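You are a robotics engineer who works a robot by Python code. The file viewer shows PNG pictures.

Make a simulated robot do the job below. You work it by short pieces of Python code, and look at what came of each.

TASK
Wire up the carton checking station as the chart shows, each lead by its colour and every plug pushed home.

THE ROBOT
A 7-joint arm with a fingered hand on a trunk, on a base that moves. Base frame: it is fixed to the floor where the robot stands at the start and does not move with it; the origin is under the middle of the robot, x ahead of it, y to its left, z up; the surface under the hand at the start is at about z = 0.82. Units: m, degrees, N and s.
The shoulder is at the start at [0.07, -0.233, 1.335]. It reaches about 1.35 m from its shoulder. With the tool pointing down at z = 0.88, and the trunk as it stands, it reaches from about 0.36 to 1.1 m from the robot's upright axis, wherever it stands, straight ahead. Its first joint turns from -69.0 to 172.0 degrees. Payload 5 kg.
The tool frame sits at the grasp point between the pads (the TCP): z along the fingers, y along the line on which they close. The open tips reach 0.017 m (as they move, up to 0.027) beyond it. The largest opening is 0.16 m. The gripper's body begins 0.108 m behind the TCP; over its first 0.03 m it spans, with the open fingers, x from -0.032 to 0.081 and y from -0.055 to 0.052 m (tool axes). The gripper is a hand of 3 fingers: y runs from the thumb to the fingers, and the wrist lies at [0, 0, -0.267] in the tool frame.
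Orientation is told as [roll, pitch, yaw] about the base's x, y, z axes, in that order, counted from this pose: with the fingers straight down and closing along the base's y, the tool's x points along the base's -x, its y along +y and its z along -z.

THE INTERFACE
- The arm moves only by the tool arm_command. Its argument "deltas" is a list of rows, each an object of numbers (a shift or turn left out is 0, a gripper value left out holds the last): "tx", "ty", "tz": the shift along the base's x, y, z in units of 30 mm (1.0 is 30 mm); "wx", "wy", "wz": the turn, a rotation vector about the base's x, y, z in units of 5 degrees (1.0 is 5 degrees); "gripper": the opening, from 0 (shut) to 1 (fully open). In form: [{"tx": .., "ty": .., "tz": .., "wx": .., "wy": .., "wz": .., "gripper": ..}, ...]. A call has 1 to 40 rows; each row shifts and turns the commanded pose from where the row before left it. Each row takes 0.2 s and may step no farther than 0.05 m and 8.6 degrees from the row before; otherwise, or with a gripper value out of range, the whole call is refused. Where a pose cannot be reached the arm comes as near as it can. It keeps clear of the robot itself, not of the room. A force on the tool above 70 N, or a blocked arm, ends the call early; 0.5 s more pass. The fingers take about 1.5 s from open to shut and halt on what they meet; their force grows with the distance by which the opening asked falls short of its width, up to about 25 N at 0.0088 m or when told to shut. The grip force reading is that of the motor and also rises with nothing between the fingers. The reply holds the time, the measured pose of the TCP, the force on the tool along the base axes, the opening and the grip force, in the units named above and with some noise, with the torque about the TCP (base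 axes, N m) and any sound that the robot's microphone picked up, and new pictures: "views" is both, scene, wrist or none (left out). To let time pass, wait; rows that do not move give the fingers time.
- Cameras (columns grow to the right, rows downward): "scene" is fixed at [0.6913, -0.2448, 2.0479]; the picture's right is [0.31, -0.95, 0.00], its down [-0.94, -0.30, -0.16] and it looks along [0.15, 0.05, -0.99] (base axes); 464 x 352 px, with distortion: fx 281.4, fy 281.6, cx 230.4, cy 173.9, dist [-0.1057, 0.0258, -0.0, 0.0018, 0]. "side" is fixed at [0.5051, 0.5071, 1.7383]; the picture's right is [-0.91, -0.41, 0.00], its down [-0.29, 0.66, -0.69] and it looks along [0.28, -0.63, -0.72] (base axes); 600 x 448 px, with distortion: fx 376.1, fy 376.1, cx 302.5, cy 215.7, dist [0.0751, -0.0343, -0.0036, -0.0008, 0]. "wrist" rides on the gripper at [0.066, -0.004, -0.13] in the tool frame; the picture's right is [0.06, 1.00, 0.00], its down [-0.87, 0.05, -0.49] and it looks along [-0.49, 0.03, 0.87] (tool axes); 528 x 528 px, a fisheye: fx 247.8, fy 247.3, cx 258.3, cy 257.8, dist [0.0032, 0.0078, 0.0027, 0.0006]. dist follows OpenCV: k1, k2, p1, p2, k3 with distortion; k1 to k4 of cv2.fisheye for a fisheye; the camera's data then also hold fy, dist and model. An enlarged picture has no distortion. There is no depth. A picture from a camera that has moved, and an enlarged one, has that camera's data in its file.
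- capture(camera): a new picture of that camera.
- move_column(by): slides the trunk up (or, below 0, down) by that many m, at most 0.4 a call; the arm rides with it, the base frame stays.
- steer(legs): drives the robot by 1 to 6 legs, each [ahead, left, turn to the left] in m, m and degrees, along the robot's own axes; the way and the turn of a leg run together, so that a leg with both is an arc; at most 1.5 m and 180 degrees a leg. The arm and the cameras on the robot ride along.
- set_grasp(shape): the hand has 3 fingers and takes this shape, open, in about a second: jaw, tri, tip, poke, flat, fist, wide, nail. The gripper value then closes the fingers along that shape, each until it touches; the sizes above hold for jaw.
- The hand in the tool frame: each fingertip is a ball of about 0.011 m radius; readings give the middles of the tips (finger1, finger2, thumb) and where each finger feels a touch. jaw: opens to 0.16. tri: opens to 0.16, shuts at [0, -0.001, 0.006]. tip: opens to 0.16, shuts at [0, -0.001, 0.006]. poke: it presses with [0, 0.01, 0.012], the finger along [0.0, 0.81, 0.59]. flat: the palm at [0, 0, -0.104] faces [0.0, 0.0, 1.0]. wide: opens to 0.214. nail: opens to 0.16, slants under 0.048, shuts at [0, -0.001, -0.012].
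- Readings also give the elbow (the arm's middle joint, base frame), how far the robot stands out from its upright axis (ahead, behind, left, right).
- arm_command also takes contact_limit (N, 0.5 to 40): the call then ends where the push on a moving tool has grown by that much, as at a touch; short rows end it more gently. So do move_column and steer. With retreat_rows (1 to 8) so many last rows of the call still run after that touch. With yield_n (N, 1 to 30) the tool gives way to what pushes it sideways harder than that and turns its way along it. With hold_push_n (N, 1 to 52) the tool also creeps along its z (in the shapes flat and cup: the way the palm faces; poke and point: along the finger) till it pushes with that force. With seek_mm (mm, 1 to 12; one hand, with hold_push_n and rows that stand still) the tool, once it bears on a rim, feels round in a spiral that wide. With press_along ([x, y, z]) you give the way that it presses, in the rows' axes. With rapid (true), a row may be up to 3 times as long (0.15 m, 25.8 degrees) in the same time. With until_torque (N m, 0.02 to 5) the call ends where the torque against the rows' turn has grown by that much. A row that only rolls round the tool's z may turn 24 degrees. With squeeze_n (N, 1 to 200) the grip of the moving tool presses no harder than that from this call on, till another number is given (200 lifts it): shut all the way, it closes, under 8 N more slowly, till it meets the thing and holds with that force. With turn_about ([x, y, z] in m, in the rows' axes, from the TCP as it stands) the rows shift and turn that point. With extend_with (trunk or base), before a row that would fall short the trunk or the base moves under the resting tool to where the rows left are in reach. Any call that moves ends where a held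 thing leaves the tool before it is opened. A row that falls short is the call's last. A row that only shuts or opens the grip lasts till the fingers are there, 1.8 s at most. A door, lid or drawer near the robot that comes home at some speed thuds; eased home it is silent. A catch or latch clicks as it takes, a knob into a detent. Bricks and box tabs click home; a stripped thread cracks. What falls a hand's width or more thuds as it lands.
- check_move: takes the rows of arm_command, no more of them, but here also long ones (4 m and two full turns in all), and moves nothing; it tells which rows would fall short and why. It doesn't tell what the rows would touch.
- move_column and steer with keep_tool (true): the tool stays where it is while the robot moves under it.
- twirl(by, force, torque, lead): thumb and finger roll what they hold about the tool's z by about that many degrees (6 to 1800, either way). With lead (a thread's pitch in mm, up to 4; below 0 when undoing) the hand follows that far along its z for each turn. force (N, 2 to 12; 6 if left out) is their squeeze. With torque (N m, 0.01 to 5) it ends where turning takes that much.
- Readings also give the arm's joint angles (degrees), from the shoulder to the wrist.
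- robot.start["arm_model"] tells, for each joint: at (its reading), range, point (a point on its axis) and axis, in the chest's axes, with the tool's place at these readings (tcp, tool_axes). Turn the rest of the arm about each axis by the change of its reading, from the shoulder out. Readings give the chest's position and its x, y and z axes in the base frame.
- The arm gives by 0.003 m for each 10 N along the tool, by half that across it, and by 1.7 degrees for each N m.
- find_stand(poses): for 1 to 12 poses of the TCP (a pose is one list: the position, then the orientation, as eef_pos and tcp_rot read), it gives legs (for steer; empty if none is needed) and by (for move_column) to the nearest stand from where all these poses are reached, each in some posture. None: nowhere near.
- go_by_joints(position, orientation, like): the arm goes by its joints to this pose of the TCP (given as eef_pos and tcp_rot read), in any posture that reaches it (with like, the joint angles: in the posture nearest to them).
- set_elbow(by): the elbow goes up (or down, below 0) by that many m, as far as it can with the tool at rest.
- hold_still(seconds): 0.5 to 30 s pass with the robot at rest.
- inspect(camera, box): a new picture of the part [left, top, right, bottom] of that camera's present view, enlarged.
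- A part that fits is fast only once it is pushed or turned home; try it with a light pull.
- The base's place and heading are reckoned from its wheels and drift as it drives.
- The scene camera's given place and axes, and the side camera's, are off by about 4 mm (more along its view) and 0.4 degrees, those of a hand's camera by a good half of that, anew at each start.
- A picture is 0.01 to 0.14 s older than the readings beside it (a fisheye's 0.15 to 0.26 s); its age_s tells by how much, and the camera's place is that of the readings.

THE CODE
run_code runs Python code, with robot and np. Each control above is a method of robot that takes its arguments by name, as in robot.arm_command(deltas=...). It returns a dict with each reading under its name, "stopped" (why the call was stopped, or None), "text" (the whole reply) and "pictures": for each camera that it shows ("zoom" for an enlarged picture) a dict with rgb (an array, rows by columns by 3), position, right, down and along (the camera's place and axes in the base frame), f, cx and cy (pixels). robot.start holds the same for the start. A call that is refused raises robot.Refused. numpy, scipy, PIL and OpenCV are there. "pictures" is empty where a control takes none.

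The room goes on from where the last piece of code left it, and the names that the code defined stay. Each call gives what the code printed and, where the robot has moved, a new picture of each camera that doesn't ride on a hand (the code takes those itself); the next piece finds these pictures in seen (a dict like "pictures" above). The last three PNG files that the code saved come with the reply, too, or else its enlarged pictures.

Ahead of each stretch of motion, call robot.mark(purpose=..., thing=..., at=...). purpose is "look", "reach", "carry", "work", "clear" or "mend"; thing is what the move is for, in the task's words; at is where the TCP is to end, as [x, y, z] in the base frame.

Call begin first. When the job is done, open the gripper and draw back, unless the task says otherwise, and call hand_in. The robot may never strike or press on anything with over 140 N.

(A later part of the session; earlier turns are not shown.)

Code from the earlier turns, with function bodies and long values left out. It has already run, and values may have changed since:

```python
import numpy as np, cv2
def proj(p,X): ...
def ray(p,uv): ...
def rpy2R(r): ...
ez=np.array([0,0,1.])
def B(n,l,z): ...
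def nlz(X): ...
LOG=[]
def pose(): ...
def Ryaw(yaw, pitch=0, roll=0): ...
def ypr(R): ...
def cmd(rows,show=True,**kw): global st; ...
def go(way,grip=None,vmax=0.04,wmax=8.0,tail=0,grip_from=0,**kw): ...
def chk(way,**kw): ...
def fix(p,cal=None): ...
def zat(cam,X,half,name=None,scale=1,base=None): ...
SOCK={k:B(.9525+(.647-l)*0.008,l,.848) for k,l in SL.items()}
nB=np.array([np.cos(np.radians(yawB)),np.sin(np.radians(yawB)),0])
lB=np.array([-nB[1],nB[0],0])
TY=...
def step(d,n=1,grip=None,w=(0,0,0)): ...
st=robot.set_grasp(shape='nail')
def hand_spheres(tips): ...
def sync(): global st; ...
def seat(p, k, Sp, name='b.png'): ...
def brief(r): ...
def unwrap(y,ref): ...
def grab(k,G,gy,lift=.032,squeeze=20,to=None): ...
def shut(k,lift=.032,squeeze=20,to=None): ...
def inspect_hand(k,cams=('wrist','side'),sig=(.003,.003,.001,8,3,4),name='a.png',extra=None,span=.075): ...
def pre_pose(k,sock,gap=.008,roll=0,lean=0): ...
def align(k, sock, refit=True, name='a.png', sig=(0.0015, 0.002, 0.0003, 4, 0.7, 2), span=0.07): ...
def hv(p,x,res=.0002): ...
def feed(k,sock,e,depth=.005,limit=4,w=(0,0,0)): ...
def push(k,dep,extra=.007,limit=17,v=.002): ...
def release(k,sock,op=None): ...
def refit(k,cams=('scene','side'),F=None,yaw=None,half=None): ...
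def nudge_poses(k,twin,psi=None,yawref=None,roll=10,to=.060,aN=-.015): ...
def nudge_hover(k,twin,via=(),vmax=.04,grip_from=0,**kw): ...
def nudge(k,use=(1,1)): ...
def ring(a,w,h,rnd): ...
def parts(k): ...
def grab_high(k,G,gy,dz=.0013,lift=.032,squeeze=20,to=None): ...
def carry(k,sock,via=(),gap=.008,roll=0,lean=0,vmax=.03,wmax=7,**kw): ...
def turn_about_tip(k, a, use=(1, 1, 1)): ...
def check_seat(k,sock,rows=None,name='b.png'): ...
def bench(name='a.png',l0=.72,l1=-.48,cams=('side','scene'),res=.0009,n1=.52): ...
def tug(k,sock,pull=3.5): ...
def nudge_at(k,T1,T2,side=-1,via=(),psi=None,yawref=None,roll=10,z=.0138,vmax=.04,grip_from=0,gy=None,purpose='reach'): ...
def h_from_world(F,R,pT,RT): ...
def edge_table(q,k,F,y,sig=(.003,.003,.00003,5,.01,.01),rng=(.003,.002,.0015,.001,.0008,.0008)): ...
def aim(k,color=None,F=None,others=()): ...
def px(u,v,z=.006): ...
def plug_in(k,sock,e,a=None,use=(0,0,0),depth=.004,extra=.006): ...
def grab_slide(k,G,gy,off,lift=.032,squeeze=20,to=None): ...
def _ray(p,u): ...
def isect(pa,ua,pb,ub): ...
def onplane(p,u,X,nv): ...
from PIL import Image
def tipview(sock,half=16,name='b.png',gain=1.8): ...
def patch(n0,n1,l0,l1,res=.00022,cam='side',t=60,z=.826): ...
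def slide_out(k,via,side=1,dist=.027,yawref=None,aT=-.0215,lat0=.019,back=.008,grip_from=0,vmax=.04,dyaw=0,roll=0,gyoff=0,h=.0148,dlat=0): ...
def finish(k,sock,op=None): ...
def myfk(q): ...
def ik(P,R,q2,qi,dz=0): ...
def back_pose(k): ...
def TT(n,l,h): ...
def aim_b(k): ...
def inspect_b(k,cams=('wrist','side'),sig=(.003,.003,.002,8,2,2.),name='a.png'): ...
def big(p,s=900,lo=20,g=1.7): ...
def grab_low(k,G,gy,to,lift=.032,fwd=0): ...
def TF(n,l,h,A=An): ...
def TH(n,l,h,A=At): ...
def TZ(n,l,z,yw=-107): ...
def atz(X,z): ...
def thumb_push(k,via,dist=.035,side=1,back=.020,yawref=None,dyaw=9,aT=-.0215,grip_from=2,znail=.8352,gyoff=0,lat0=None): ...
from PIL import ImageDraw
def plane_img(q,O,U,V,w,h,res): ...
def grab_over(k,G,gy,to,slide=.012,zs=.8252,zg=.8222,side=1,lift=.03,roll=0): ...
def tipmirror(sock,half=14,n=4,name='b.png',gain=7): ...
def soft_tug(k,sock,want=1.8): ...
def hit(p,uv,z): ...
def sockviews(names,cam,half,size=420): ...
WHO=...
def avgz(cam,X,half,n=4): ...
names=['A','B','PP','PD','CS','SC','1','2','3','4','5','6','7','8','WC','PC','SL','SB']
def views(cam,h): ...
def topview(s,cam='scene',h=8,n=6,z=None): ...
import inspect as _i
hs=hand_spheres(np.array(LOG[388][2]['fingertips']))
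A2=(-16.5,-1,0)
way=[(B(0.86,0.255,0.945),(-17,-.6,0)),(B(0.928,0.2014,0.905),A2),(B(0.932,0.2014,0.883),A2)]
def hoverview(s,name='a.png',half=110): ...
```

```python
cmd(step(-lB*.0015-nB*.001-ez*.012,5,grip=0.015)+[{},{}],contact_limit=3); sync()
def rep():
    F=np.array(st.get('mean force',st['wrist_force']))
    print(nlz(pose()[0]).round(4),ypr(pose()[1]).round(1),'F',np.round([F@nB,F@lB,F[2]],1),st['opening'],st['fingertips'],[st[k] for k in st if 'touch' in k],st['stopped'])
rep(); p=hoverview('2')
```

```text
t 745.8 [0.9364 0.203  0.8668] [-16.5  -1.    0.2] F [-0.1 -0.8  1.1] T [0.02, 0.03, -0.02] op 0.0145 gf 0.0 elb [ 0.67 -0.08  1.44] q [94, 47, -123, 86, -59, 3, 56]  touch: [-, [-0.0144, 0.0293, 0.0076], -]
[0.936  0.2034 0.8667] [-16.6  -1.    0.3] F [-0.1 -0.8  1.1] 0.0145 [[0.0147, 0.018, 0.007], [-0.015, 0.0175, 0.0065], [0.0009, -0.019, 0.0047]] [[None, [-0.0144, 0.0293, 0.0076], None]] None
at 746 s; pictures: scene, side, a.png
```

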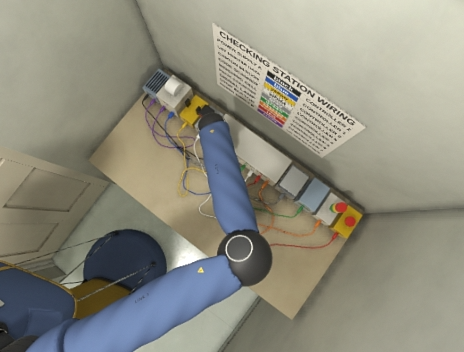

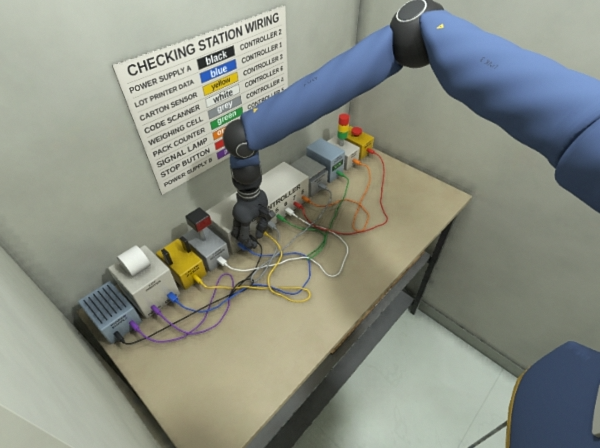

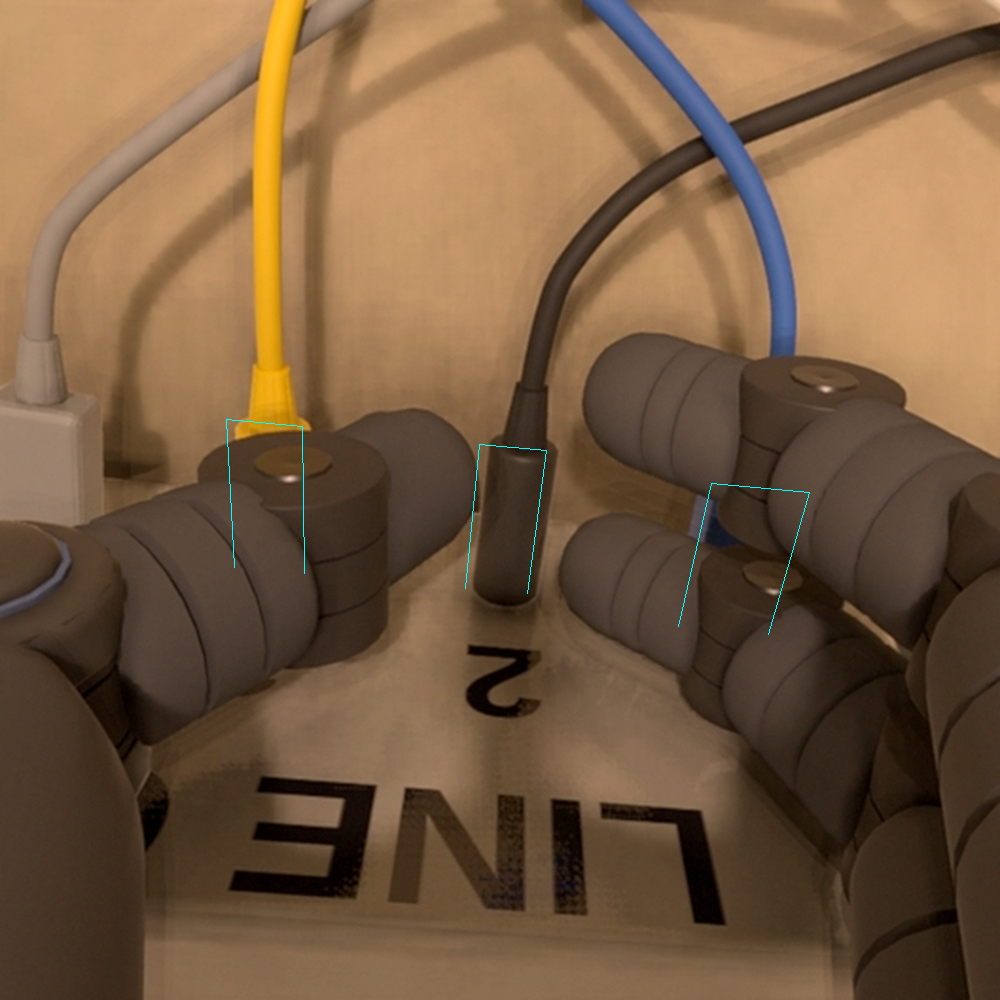

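```python
cmd(step(-lB*.001-nB*.003-ez*.002,3,grip=0.0105)+[{}],contact_limit=3); sync(); rep()
if nlz(pose()[0])[0]<0.935 and not st['stopped']:
    cmd([dict(gripper=0.0),{},{}],squeeze_n=7); sync(); rep()
p=hoverview('2')
```

```text
t 747.5 [0.9334 0.2003 0.8632] [-16.5  -0.9   0.2] F [ 0.1 -0.6  1.5] T [0.04, -0.02, -0.05] op 0.0096 gf 0.1 elb [ 0.68 -0.08  1.44] q [93, 48, -123, 86, -59, 3, 56] stopped in row 4: the held thing left the tool; the commande touch: [-, [-0.0156, 0.0286, 0.0071], -]
[0.9327 0.2011 0.8631] [-16.5  -1.    0.2] F [ 0.1 -0.6  1.5] 0.0096 [[0.0147, 0.0155, 0.0059], [-0.0151, 0.016, 0.006], [0.0001, -0.0172, 0.0044]] [[None, [-0.0156, 0.0286, 0.0071], None]] stopped in row 4: the held thing left the tool; the commanded pose is now the measured one
at 747 s; pictures: scene, side, a.png
```

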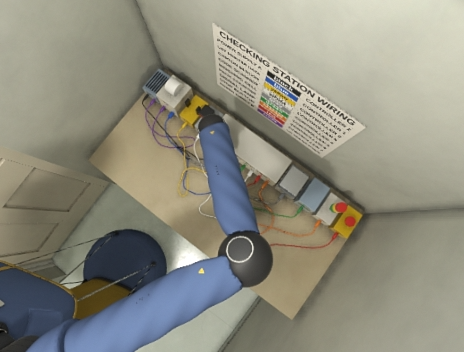

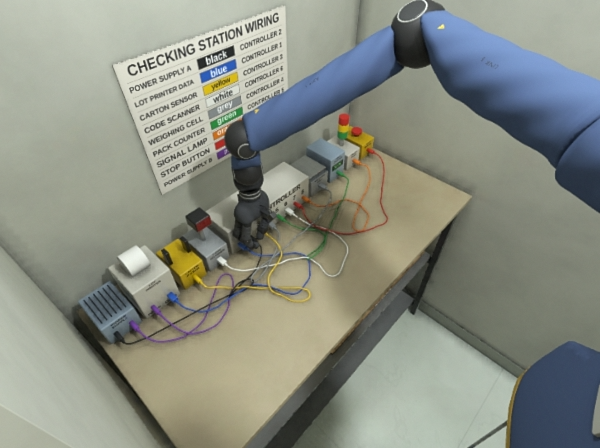

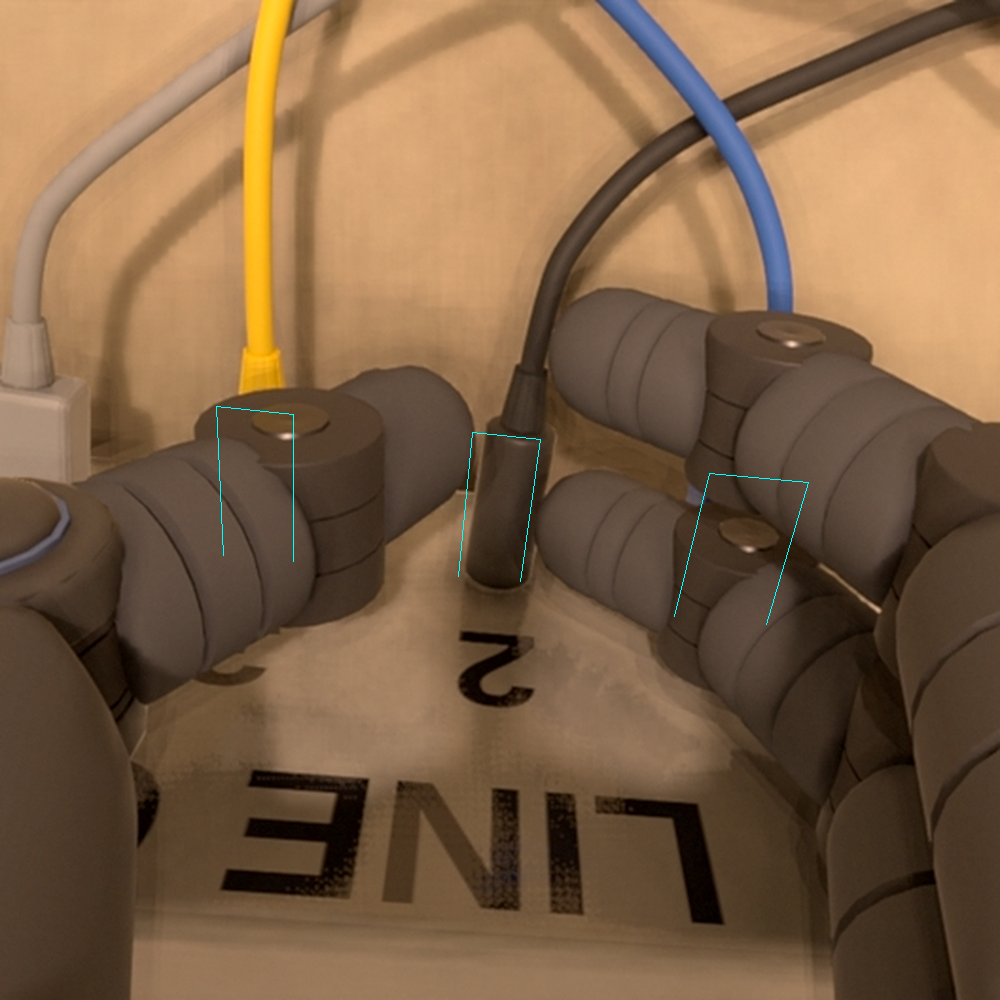

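```python
cmd([dict(gripper=0.0),{},{}],squeeze_n=7); sync(); rep()
p=hoverview('2')
```

```text
t 748.6 [0.9333 0.2006 0.8637] [-16.5  -0.9   0.1] F [-0.   0.3  0.7] T [0.02, 0.0, -0.02] op 0.0 gf 5.2 elb [ 0.68 -0.08  1.44] q [94, 48, -123, 86, -59, 3, 56]  touch: [[0.0101, 0.003, 0.0123], [-0.0153, 0.0048, 0.011], [-0.0003, -0.004, 0.0116]]
[0.9327 0.2013 0.8636] [-16.5  -1.    0.1] F [-0.   0.3  0.7] 0.0 [[0.0151, 0.0078, 0.0071], [-0.0149, 0.013, 0.0054], [-0.0002, -0.0121, 0.0057]] [[[0.0101, 0.003, 0.0123], [-0.0153, 0.0048, 0.011], [-0.0003, -0.004, 0.0116]]] None
at 749 s; pictures: scene, side, a.png
```

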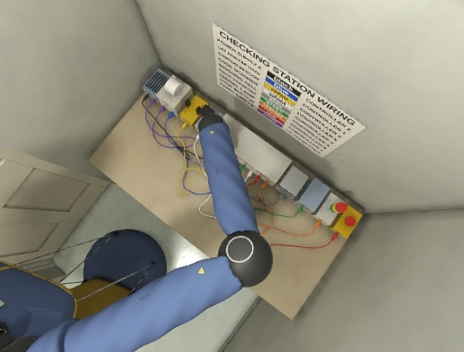

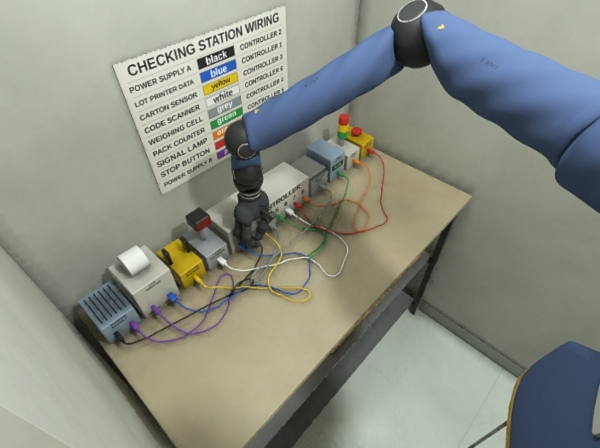

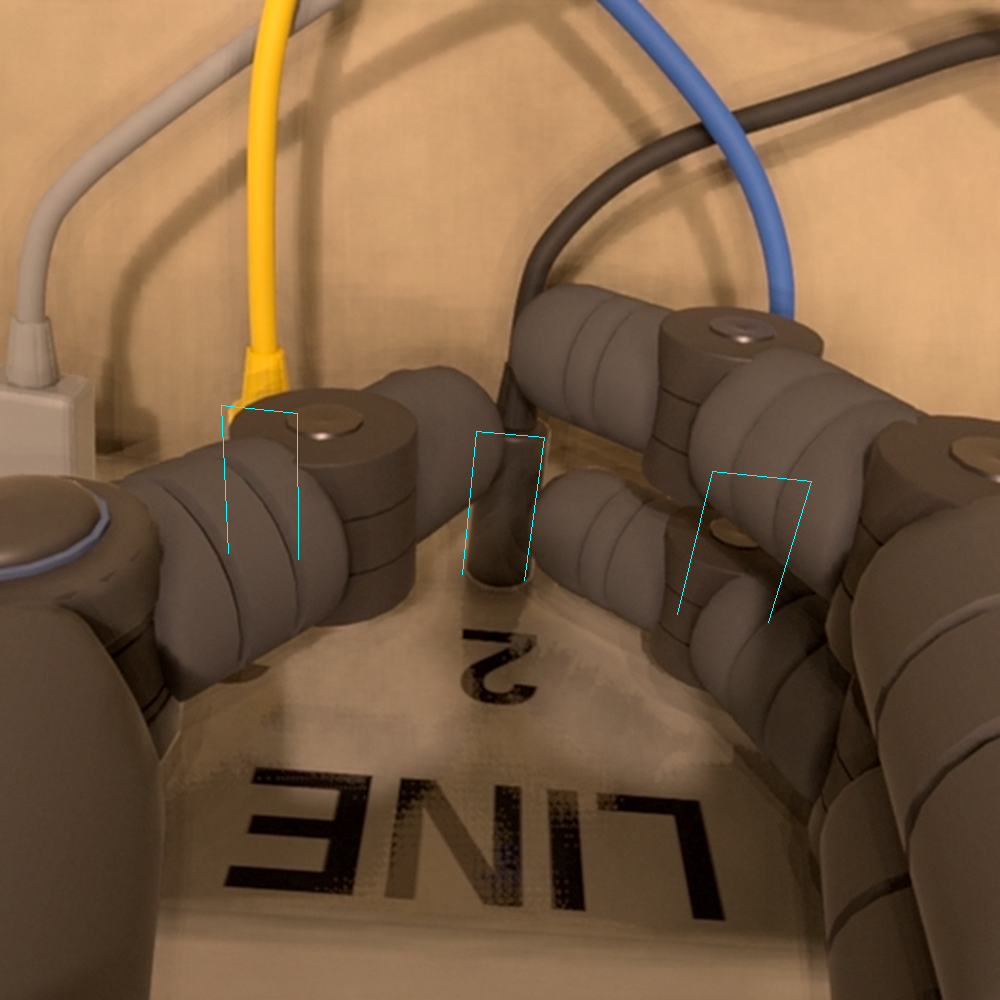

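```python
g=check_seat('K1','2'); print(g)
p=zat('side',SOCK['2']-nB*.02,22); Image.fromarray(np.clip((p['rgb']/255.)**.7*290-10,0,255).astype(np.uint8)).resize((1000,746),Image.LANCZOS).save('c.png')
```

```text
match 0.85 gap mm 0.7
0.000707876115599247
at 749 s; pictures: b.png, c.png
```

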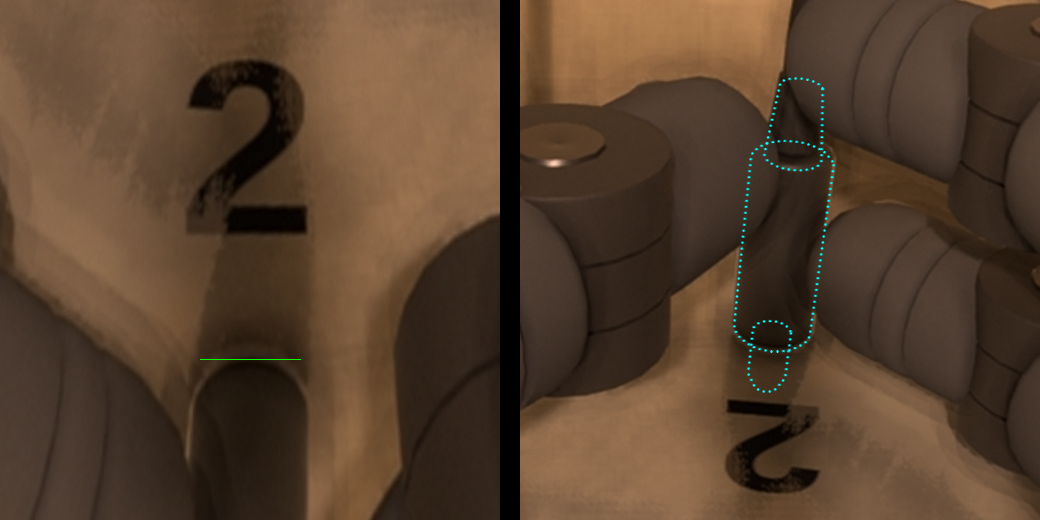

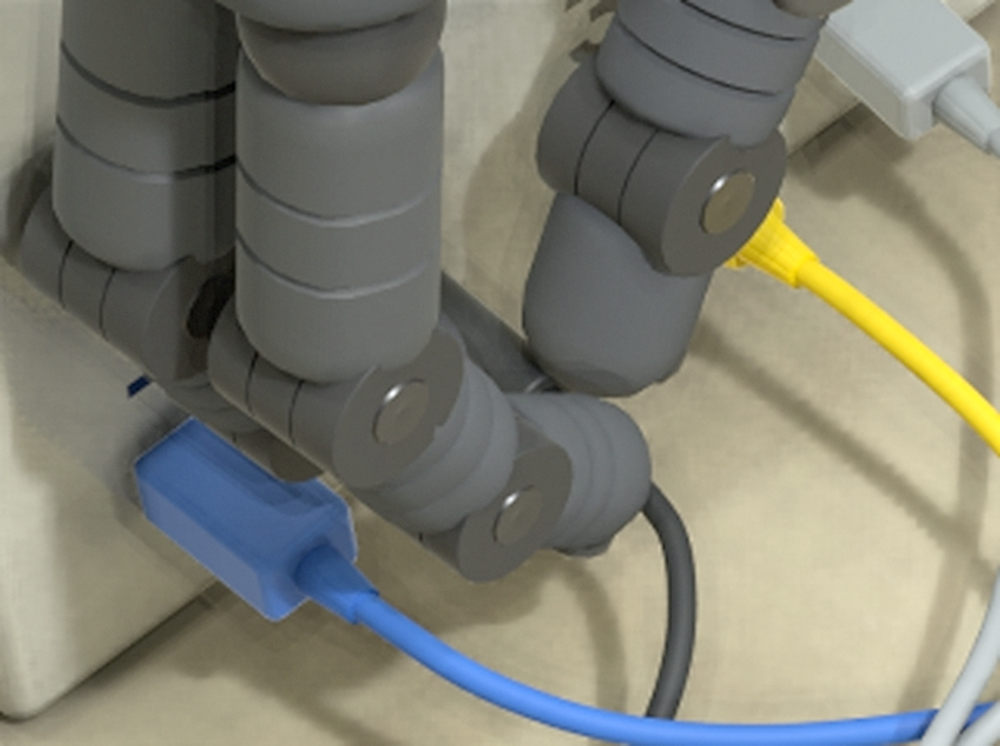

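```python
robot.mark(purpose='work',thing='black lead plug in controller socket 2',at=B(0.935,0.2014,0.8635).tolist())
cmd([dict(gripper=0.0)]+step(nB*.0045,4)+[{},{}],squeeze_n=22,contact_limit=13); sync(); rep()
g=check_seat('K1','2')
```

```text
t 750.2 [0.935  0.2017 0.8649] [-16.5  -0.7   0.3] F [-6.4 -0.   3.8] T [0.05, 0.06, 0.02] op 0.0 gf 5.1 elb [ 0.68 -0.07  1.44] q [93, 47, -123, 85, -59, 4, 55]  touch: [[0.0109, 0.0039, 0.0168], [-0.0153, 0.0046, 0.0108], [-0.0006, -0.0035, 0.0102]]
[0.9353 0.2021 0.8645] [-16.5  -0.7   0.2] F [-6.4 -0.   3.8] 0.0 [[0.0155, 0.0065, 0.0059], [-0.0151, 0.0117, 0.0055], [-0.0006, -0.0104, 0.0042]] [[[0.0109, 0.0039, 0.0168], [-0.0153, 0.0046, 0.0108], [-0.0006, -0.0035, 0.0102]]] None
match 0.66 gap mm 0.9
at 750 s; pictures: scene, side, b.png
```

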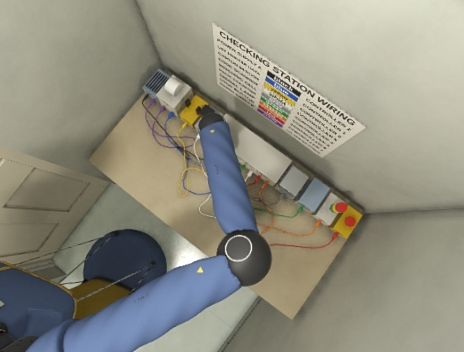

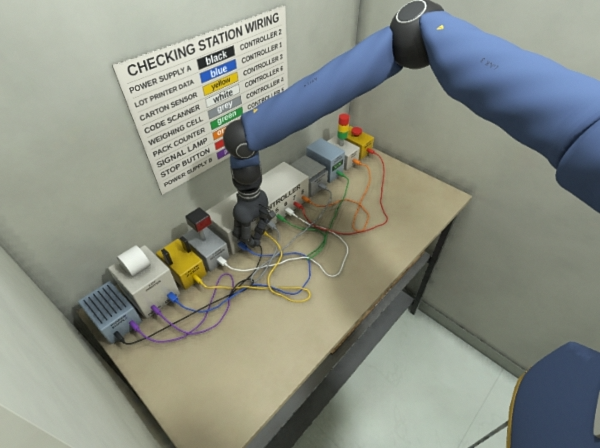

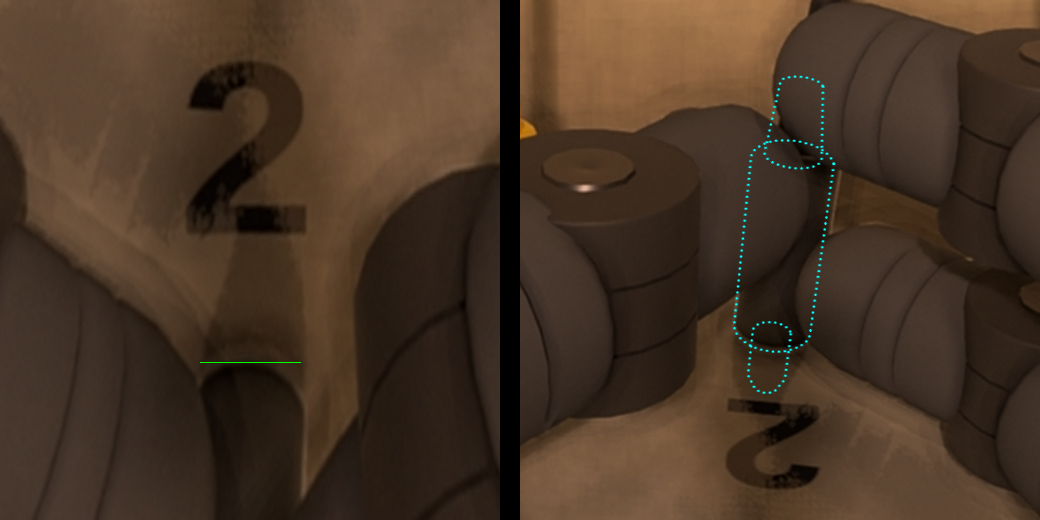

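```python
def wire(p,segs,name,scale=3):
    q=fix(p); im=Image.fromarray(p['rgb']); W,H=im.size; sc=1200/W; im=im.resize((1200,int(H*sc)),Image.LANCZOS); d=ImageDraw.Draw(im)
    for a,b,c in segs:
        pts=[tuple((np.array(proj(q,a+(b-a)*t))+.5)*sc) for t in np.linspace(0,1,6)]; d.line(pts,fill=c)
    im.save(name)
p=zat('side',B(0.99,-0.12,0.88),70)
segs=[(B(0.961,0.0,z),B(0.961,-0.06,z),c) for z,c in [(0.88,(255,0,0)),(0.89,(0,255,0)),(0.90,(0,0,255))]]
segs+=[(B(n,-0.3181,0.88),B(n,-0.3181,0.98),c) for n,c in [(0.98,(255,0,0)),(1.0,(0,255,0)),(1.02,(0,0,255))]]
wire(p,segs,'a.png')
p=zat('scene',B(1.0,-0.30,0.90),36)
segs=[(B(n,-0.3181,0.88),B(n,-0.3181,0.98),c) for n,c in [(0.98,(255,0,0)),(1.0,(0,255,0)),(1.02,(0,0,255))]]
segs+=[(B(0.961,-0.28,z),B(0.961,-0.36,z),c) for z,c in [(0.87,(255,0,0)),(0.88,(0,255,0)),(0.89,(0,0,255))]]
segs+=[(B(n,-0.2,0.82),B(n,-0.42,0.82),c) for n,c in [(1.08,(255,0,0)),(1.10,(0,255,0)),(1.12,(0,0,255))]]
wire(p,segs,'b.png')
def fork(n,l,z,tau=35,op=.10,yaw=70.8):
    A=(yaw,0,-tau); return (B(n,l,z)-Ryaw(*A)@np.array([0,.011+op/2,.006]),A)
P,A=fork(.919,.2014,.854); R=Ryaw(*A); print(nlz(P),[nlz(R[:,i]).round(2) for i in range(3)],'thumb',nlz(P+R@[0,-.062,.005]),'wrist',nlz(P+R@[0,0,-.267]))
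way=[(B(0.933,0.2015,0.895),A2),(B(0.925,0.2015,0.935),(15,0,-8)),fork(.895,.2014,.915),fork(.917,.2014,.875)]
chk(way); chk(way+[fork(.917,.0414,.875)]); chk(way+[fork(.917,-.318,.875)])
```

```text
[0.9655 0.2014 0.8939] [array([-0., -1.,  0.]), array([-0.82,  0.  , -0.57]), array([ 0.57, -0.  , -0.82])] thumb [1.0192 0.2014 0.9254] wrist [0.8124 0.2014 1.1126]
15 rows; every row is in reach
18 rows; every row is in reach
27 rows; every row is in reach
at 750 s; pictures: scene, side, a.png, b.png
```

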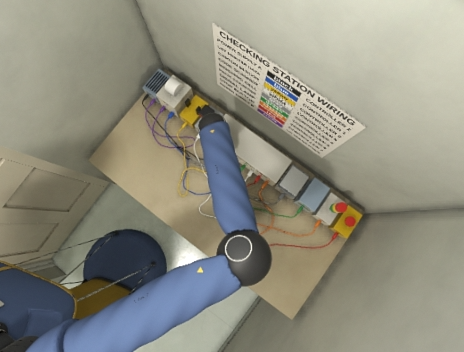

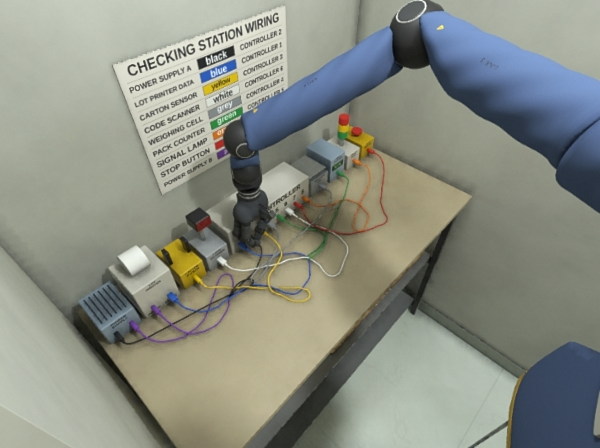

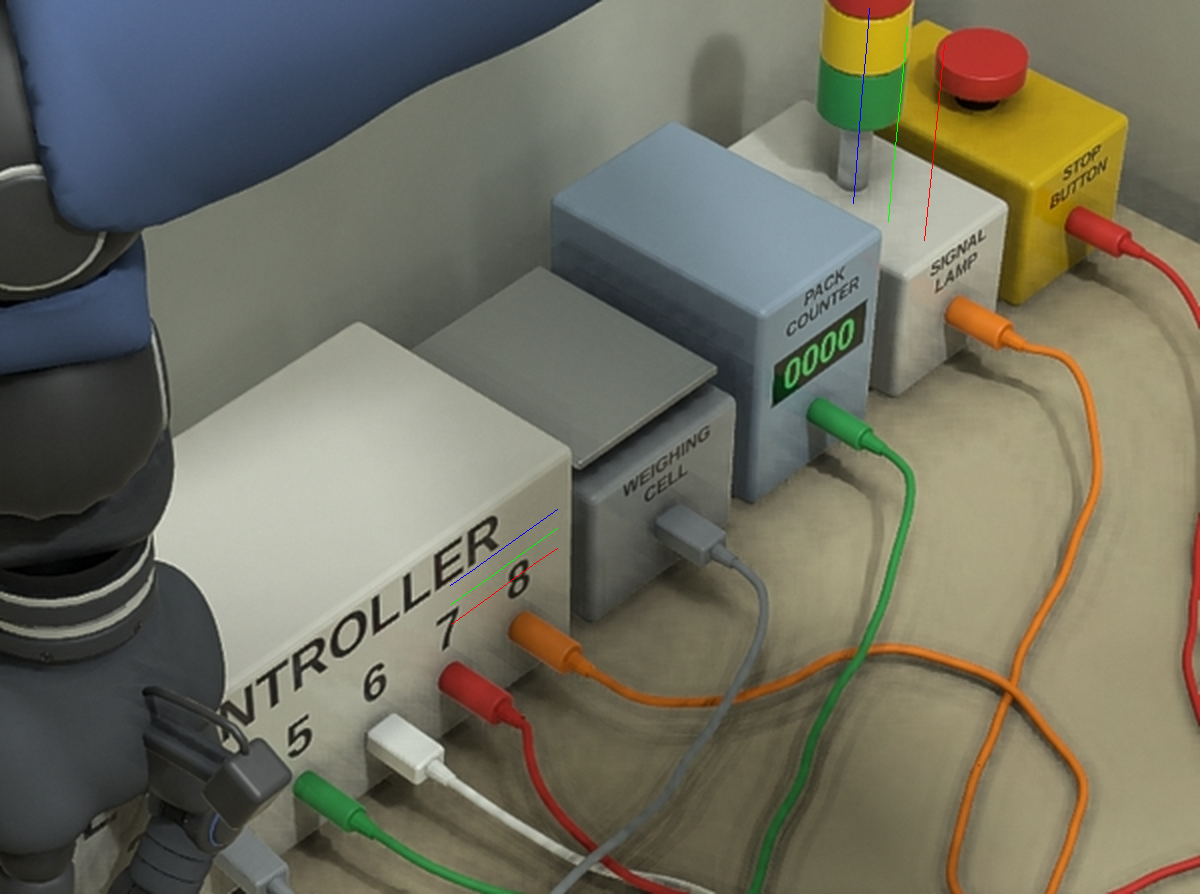

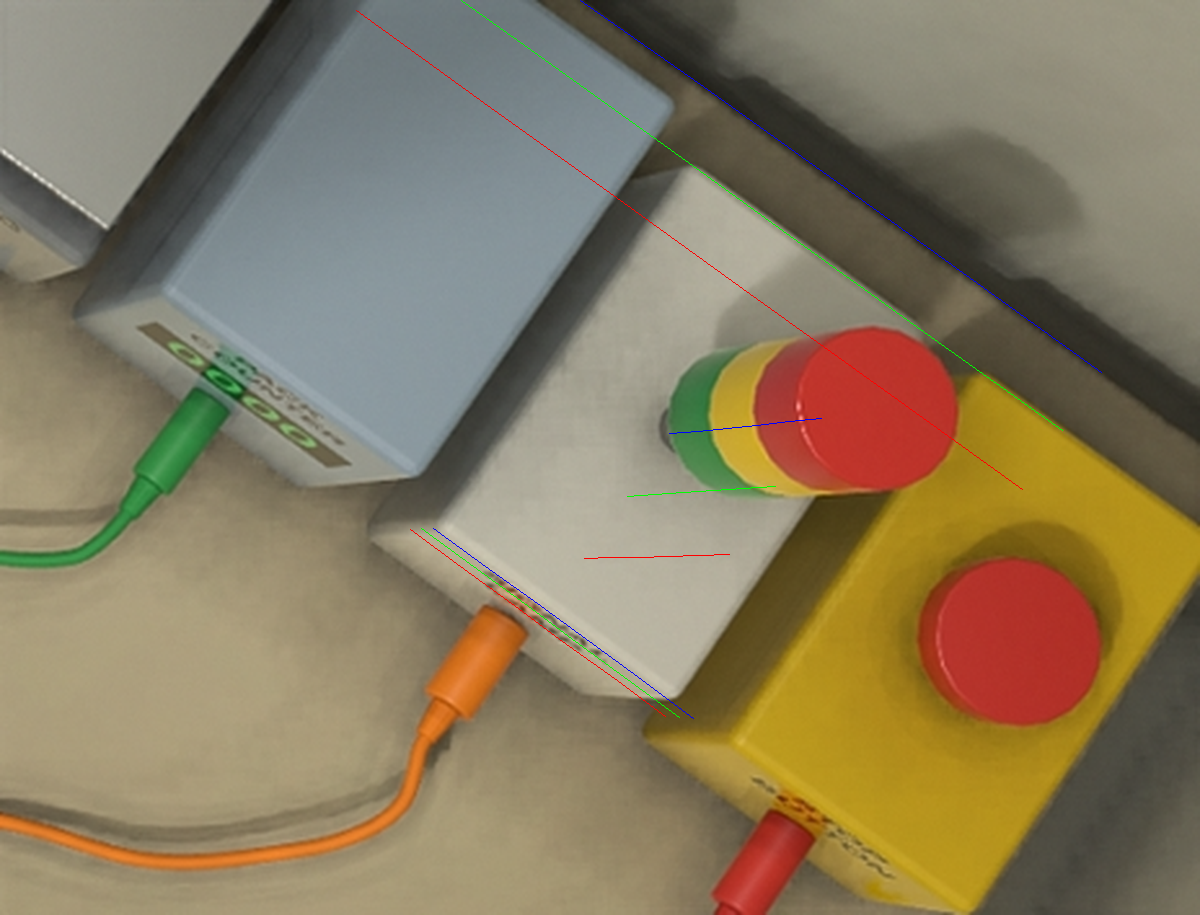

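```python
def fork(n,l,z,tau=42,op=.14,yaw=70.8):
    A=(yaw,0,-tau); return (B(n,l,z)-Ryaw(*A)@np.array([0,.011+op/2,.006]),A)
def tips():
    P,R=pose(); return [nlz(P+R@np.array(t)).round(4) for t in st['fingertips']]
way=[(B(0.930,0.202,0.895),A2),(B(0.915,0.202,0.94),(0,0,-5)),(B(0.928,0.2014,0.968),(40,0,-25)),fork(.905,.2014,.905),fork(.917,.2014,.877)]
chk(way)
robot.mark(purpose='mend',thing='black lead plug in controller socket 2',at=fork(.925,.2014,.853)[0].tolist())
cmd(step(-nB*.0015+ez*.002,2,grip=0.008)+[{}],squeeze_n=200); sync(); rep()
go(way,grip=0.14,grip_from=3,tail=3); sync(); rep(); print(tips(),nlz(np.array(st['elbow'])))
p=hoverview('2')
p=zat('side',SOCK['2']-nB*.03+ez*.01,30); Image.fromarray(np.clip((p['rgb']/255.)**.7*290-10,0,255).astype(np.uint8)).resize((1000,746),Image.LANCZOS).save('c.png')
```

```text
15 rows; every row is in reach
t 751.1 [0.9351 0.2025 0.867 ] [-16.5  -0.9   0.1] F [-0.5  0.5 -0.7] T [0.0, 0.03, 0.0] op 0.0071 gf 0.1 elb [ 0.68 -0.08  1.44] q [94, 47, -123, 86, -59, 3, 55] 
[0.9358 0.2023 0.8664] [-16.5  -1.    0.1] F [-0.5  0.5 -0.7] 0.0071 [[0.0148, 0.0144, 0.007], [-0.0155, 0.0147, 0.006], [0.0004, -0.0161, 0.0047]] [] None
t 755.6 [0.9737 0.2017 0.9342] [ 70.7  -0.2 -42. ] F [-0.2  0.1 -0.2] T [0.02, -0.01, -0.01] op 0.1403 gf 0.1 elb [ 0.62 -0.16  1.44] q [95, 58, -124, 108, -38, -44, -33] 
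[0.9738 0.2016 0.9345] [ 70.7  -0.2 -41.9] F [-0.2  0.1 -0.2] 0.1403 [[0.0149, 0.0801, 0.0061], [-0.0151, 0.0802, 0.0061], [-0.0005, -0.0822, 0.0046]] [] None
[array([0.9183, 0.187 , 0.8764]), array([0.9183, 0.217 , 0.8764]), array([1.0381, 0.2019, 0.986 ])] [ 0.6245 -0.1596  1.4362]
at 756 s; pictures: scene, side, a.png, c.png
```

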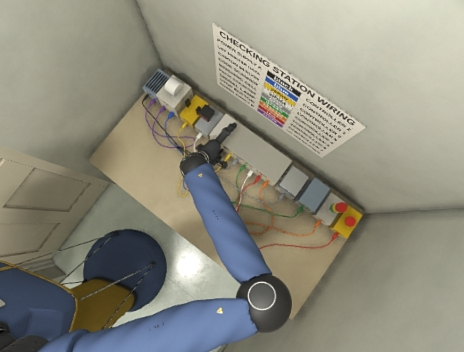

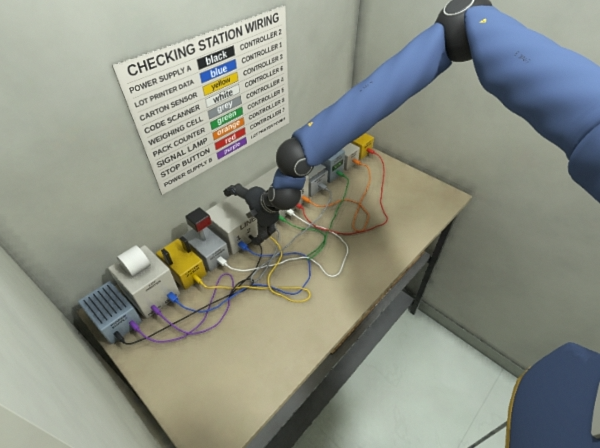

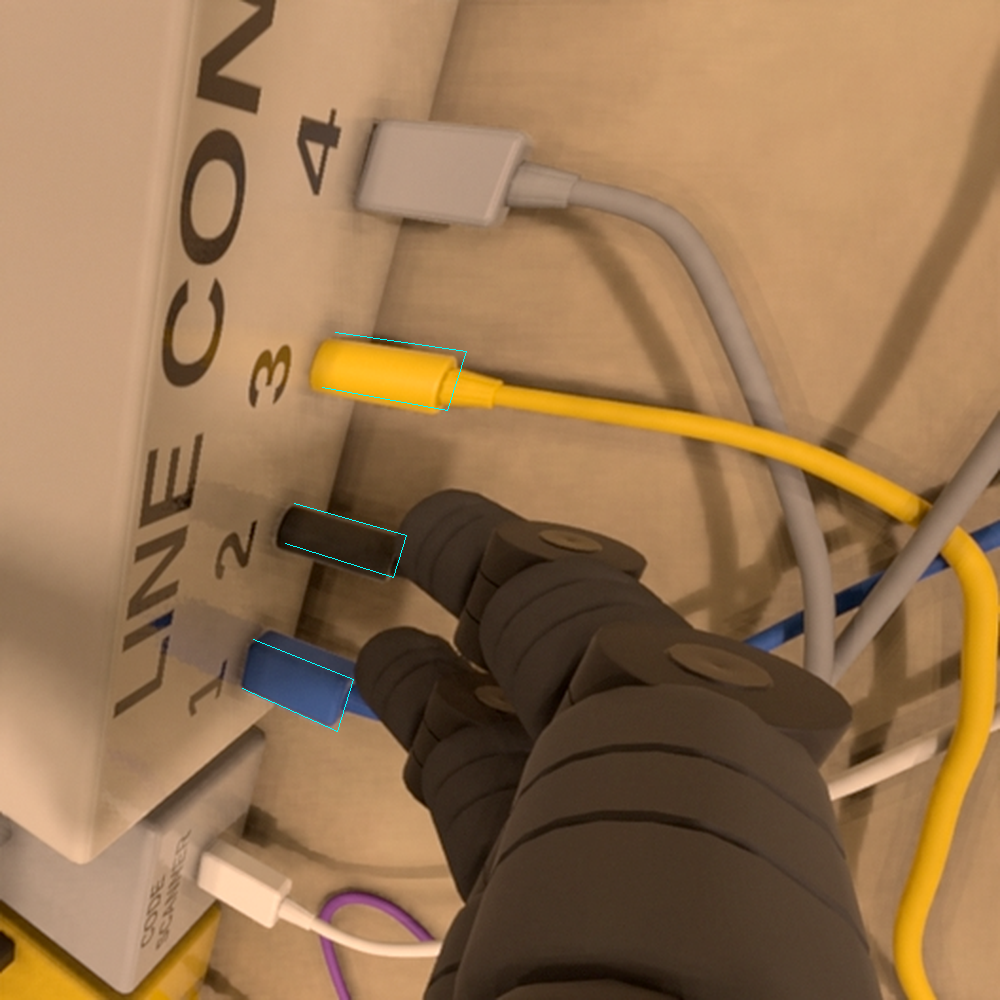

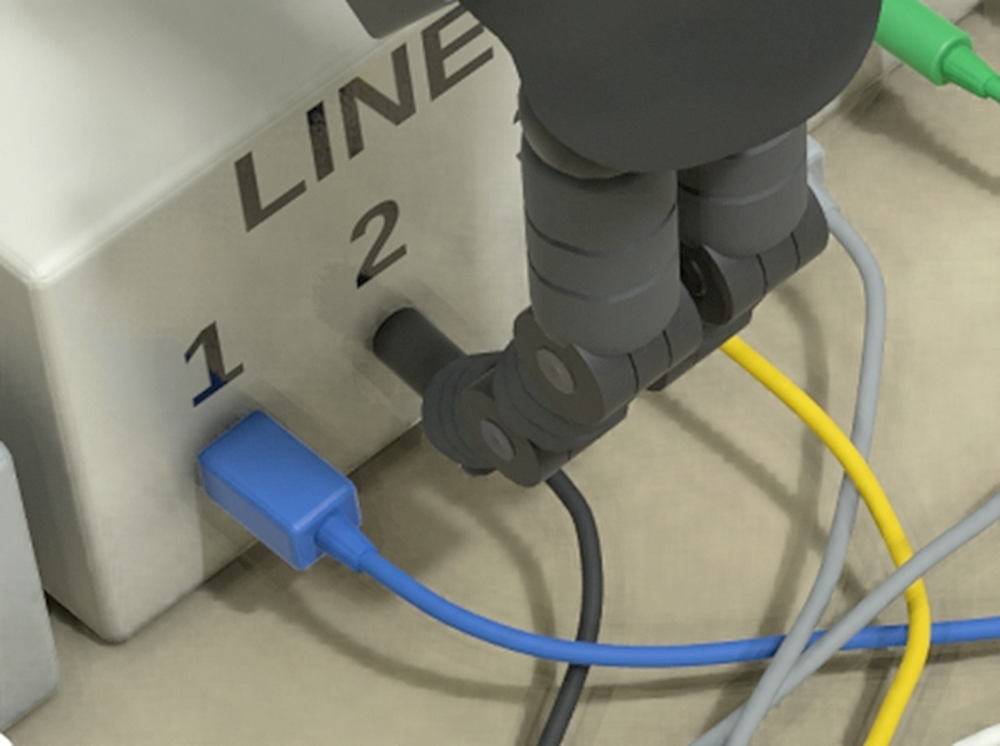

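```python
p=hoverview('2'); q=fix(p); sc=p['rgb'].shape[1]/1000
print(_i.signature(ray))
def onl(q,u,v,l):
    r=ray(q,u*sc,v*sc); 
    if isinstance(r,tuple): o_,d_=r
    else: o_,d_=np.array(q['position']),r
    t=(l-o_@lB)/(d_@lB); return nlz(o_+t*d_).round(4)
print('DIP',onl(q,570,540,0.187-.013),'PIP',onl(q,720,665,0.187-.014),'tip',onl(q,455,545,.187))
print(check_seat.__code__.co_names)
```

```text
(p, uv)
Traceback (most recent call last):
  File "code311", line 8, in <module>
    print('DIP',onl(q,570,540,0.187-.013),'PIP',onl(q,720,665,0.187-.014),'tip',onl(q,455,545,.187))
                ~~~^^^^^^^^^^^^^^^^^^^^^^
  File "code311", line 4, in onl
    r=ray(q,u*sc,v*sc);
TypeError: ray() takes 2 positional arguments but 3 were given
at 756 s; pictures: a.png
```

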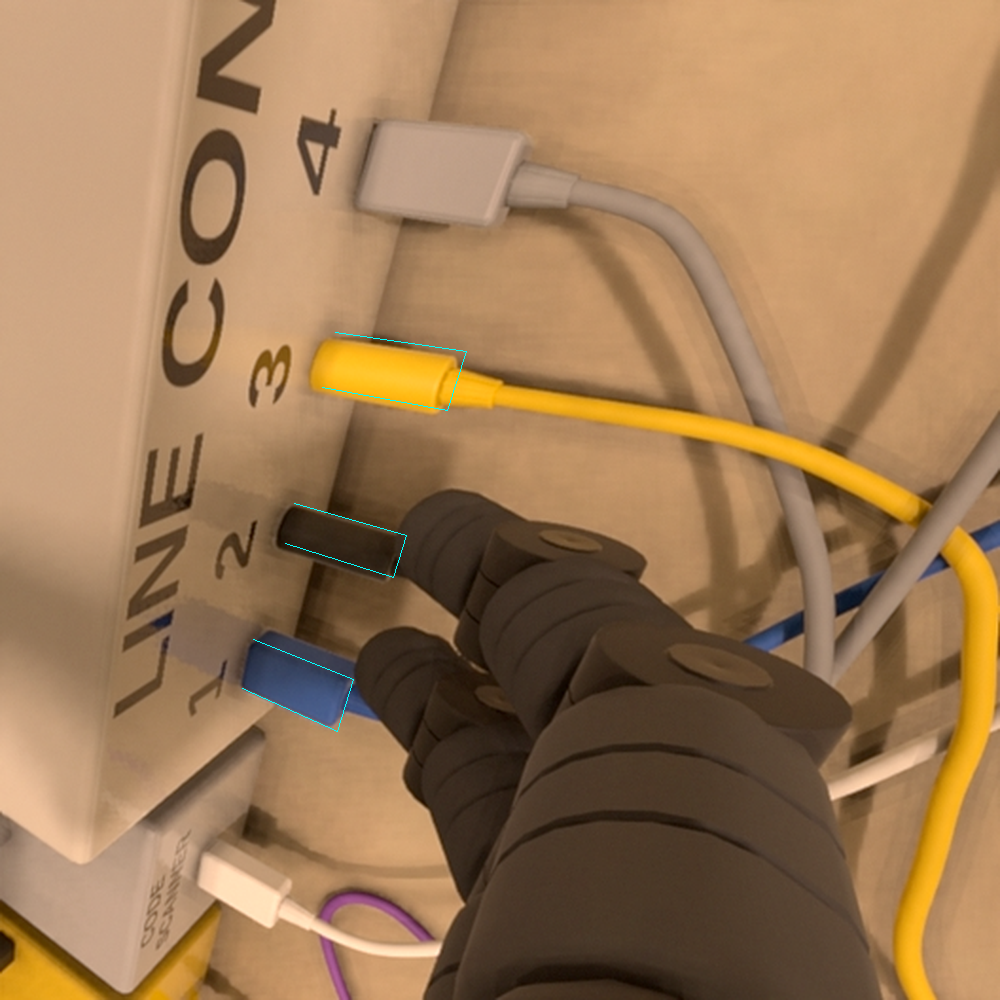

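```python
def onl(q,u,v,l):
    r=ray(q,(u*sc,v*sc))
    if isinstance(r,tuple): o_,d_=r
    else: o_,d_=np.array(q['position']),r
    t=(l-o_@lB)/(d_@lB); return nlz(o_+t*d_).round(4)
print('DIP',onl(q,570,540,0.187-.012),'PIP',onl(q,720,665,0.187-.013),'tip',onl(q,455,545,.187))
```

```text
DIP [0.8995 0.175  0.8968] PIP [0.8794 0.174  0.932 ] tip [0.9182 0.187  0.8775]
at 756 s; pictures: none, as the robot has not moved
```

```python
def tipmid():
    t=tips(); return (t[0]+t[1])/2
def lower(s,n=.918,z=.853,dl=0.):
    d=np.array([n,SOCK[s]@lB+dl,z])-tipmid(); print('shift mm',(d*1000).round(1))
    D=nB*d[0]+lB*d[1]; 
    cmd(step(D+ez*d[2]*.45,2)+step(ez*d[2]*.55,3)+[{},{}],contact_limit=2.5); sync(); rep(); print('tips',tipmid())
def sideview(s,name='c.png',half=24):
    p=zat('side',SOCK[s]-nB*.028+ez*.004,half); Image.fromarray(np.clip((p['rgb']/255.)**.7*290-10,0,255).astype(np.uint8)).resize((1000,746),Image.LANCZOS).save(name)
lower('2',dl=.0003); p=hoverview('2',half=70); sideview('2')
```

```text
shift mm [ -0.3  -0.3 -23.4]
t 757.1 [0.9727 0.2013 0.9117] [ 70.7  -0.2 -42. ] F [ 0.   0.3 -0. ] T [0.01, 0.02, 0.0] op 0.1403 gf 0.0 elb [ 0.63 -0.17  1.42] q [89, 58, -120, 106, -36, -46, -37] 
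[0.973  0.2008 0.9113] [ 70.8  -0.  -42. ] F [ 0.   0.3 -0. ] 0.1403 [[0.0149, 0.0801, 0.0061], [-0.0151, 0.0802, 0.0061], [-0.0005, -0.0822, 0.0046]] [] None
tips [0.9175 0.201  0.8531]
at 757 s; pictures: scene, side, a.png, c.png
```

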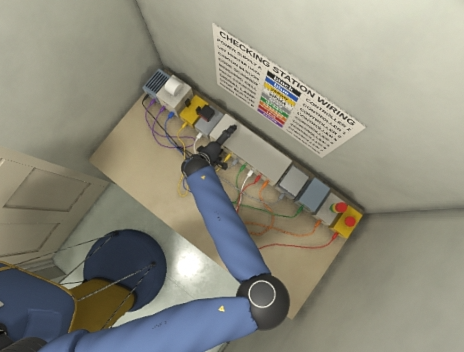

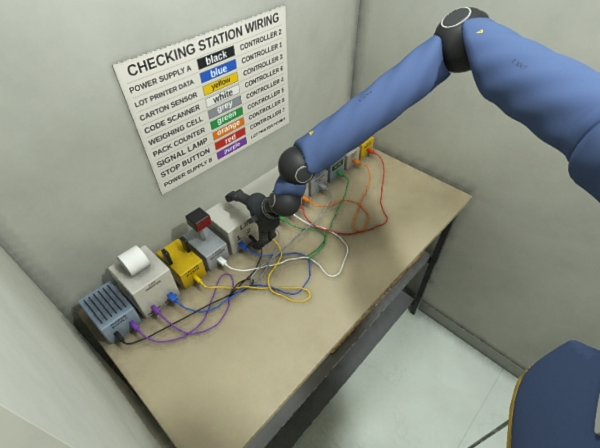

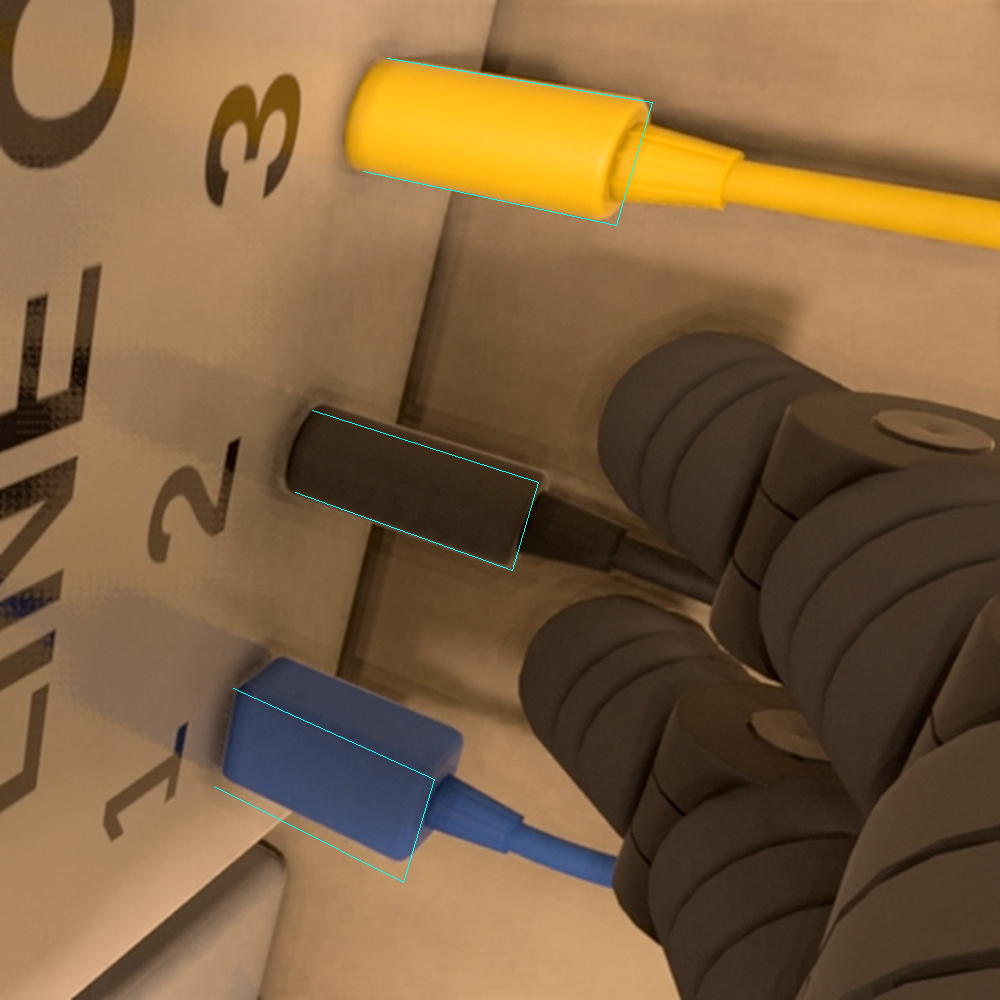

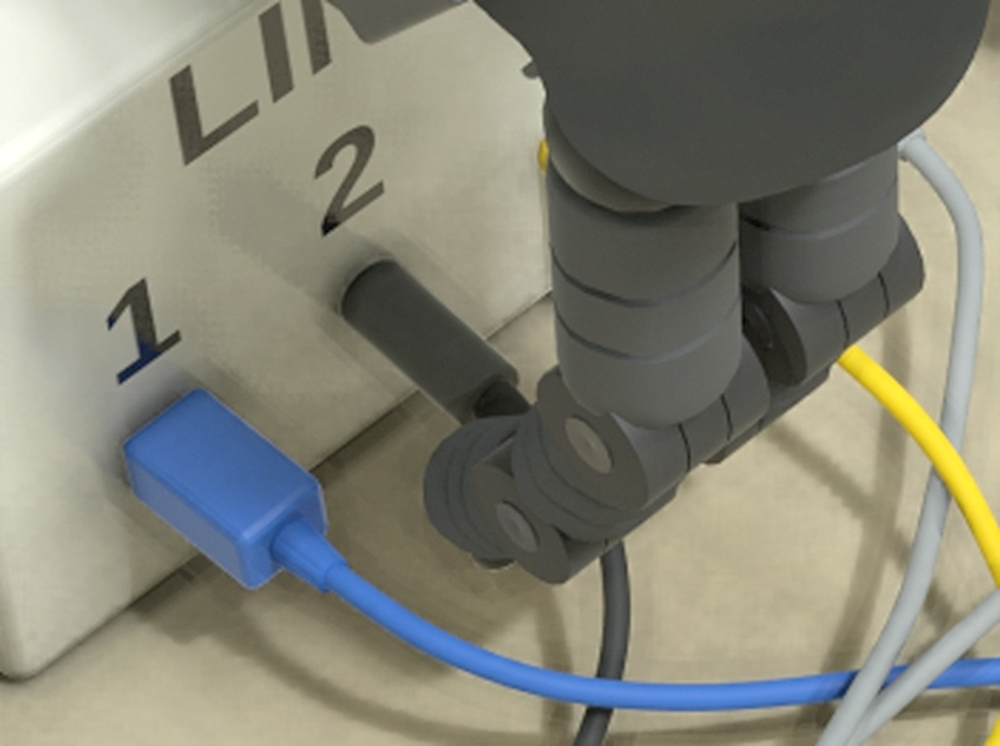

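```python
robot.mark(purpose='work',thing='black lead plug in controller socket 2',at=fork(.930,.2014,.853)[0].tolist())
cmd(step(nB*.008-ez*.0007,3)+step(nB*.008+ez*.0008,7)+[{},{}],contact_limit=11); sync(); rep(); print('tips',tipmid())
p=hoverview('2',half=70); sideview('2')
```

```text
t 760.0 [0.9892 0.2014 0.9115] [ 70.8  -0.2 -41.9] F [-0.8  1.1 -0.1] T [0.09, 0.03, -0.03] op 0.1407 gf 0.1 elb [ 0.63 -0.16  1.42] q [89, 58, -120, 104, -36, -44, -38]  touch: [-, [-0.0063, 0.0819, 0.0083], -]
[0.9895 0.2012 0.9116] [ 70.6  -0.3 -41.9] F [-0.8  1.1 -0.1] 0.1407 [[0.0149, 0.0801, 0.0061], [-0.0147, 0.0802, 0.0072], [-0.0005, -0.0822, 0.0046]] [[None, [-0.0063, 0.0819, 0.0083], None]] None
tips [0.9343 0.2015 0.8532]
at 760 s; pictures: scene, side, a.png, c.png
```

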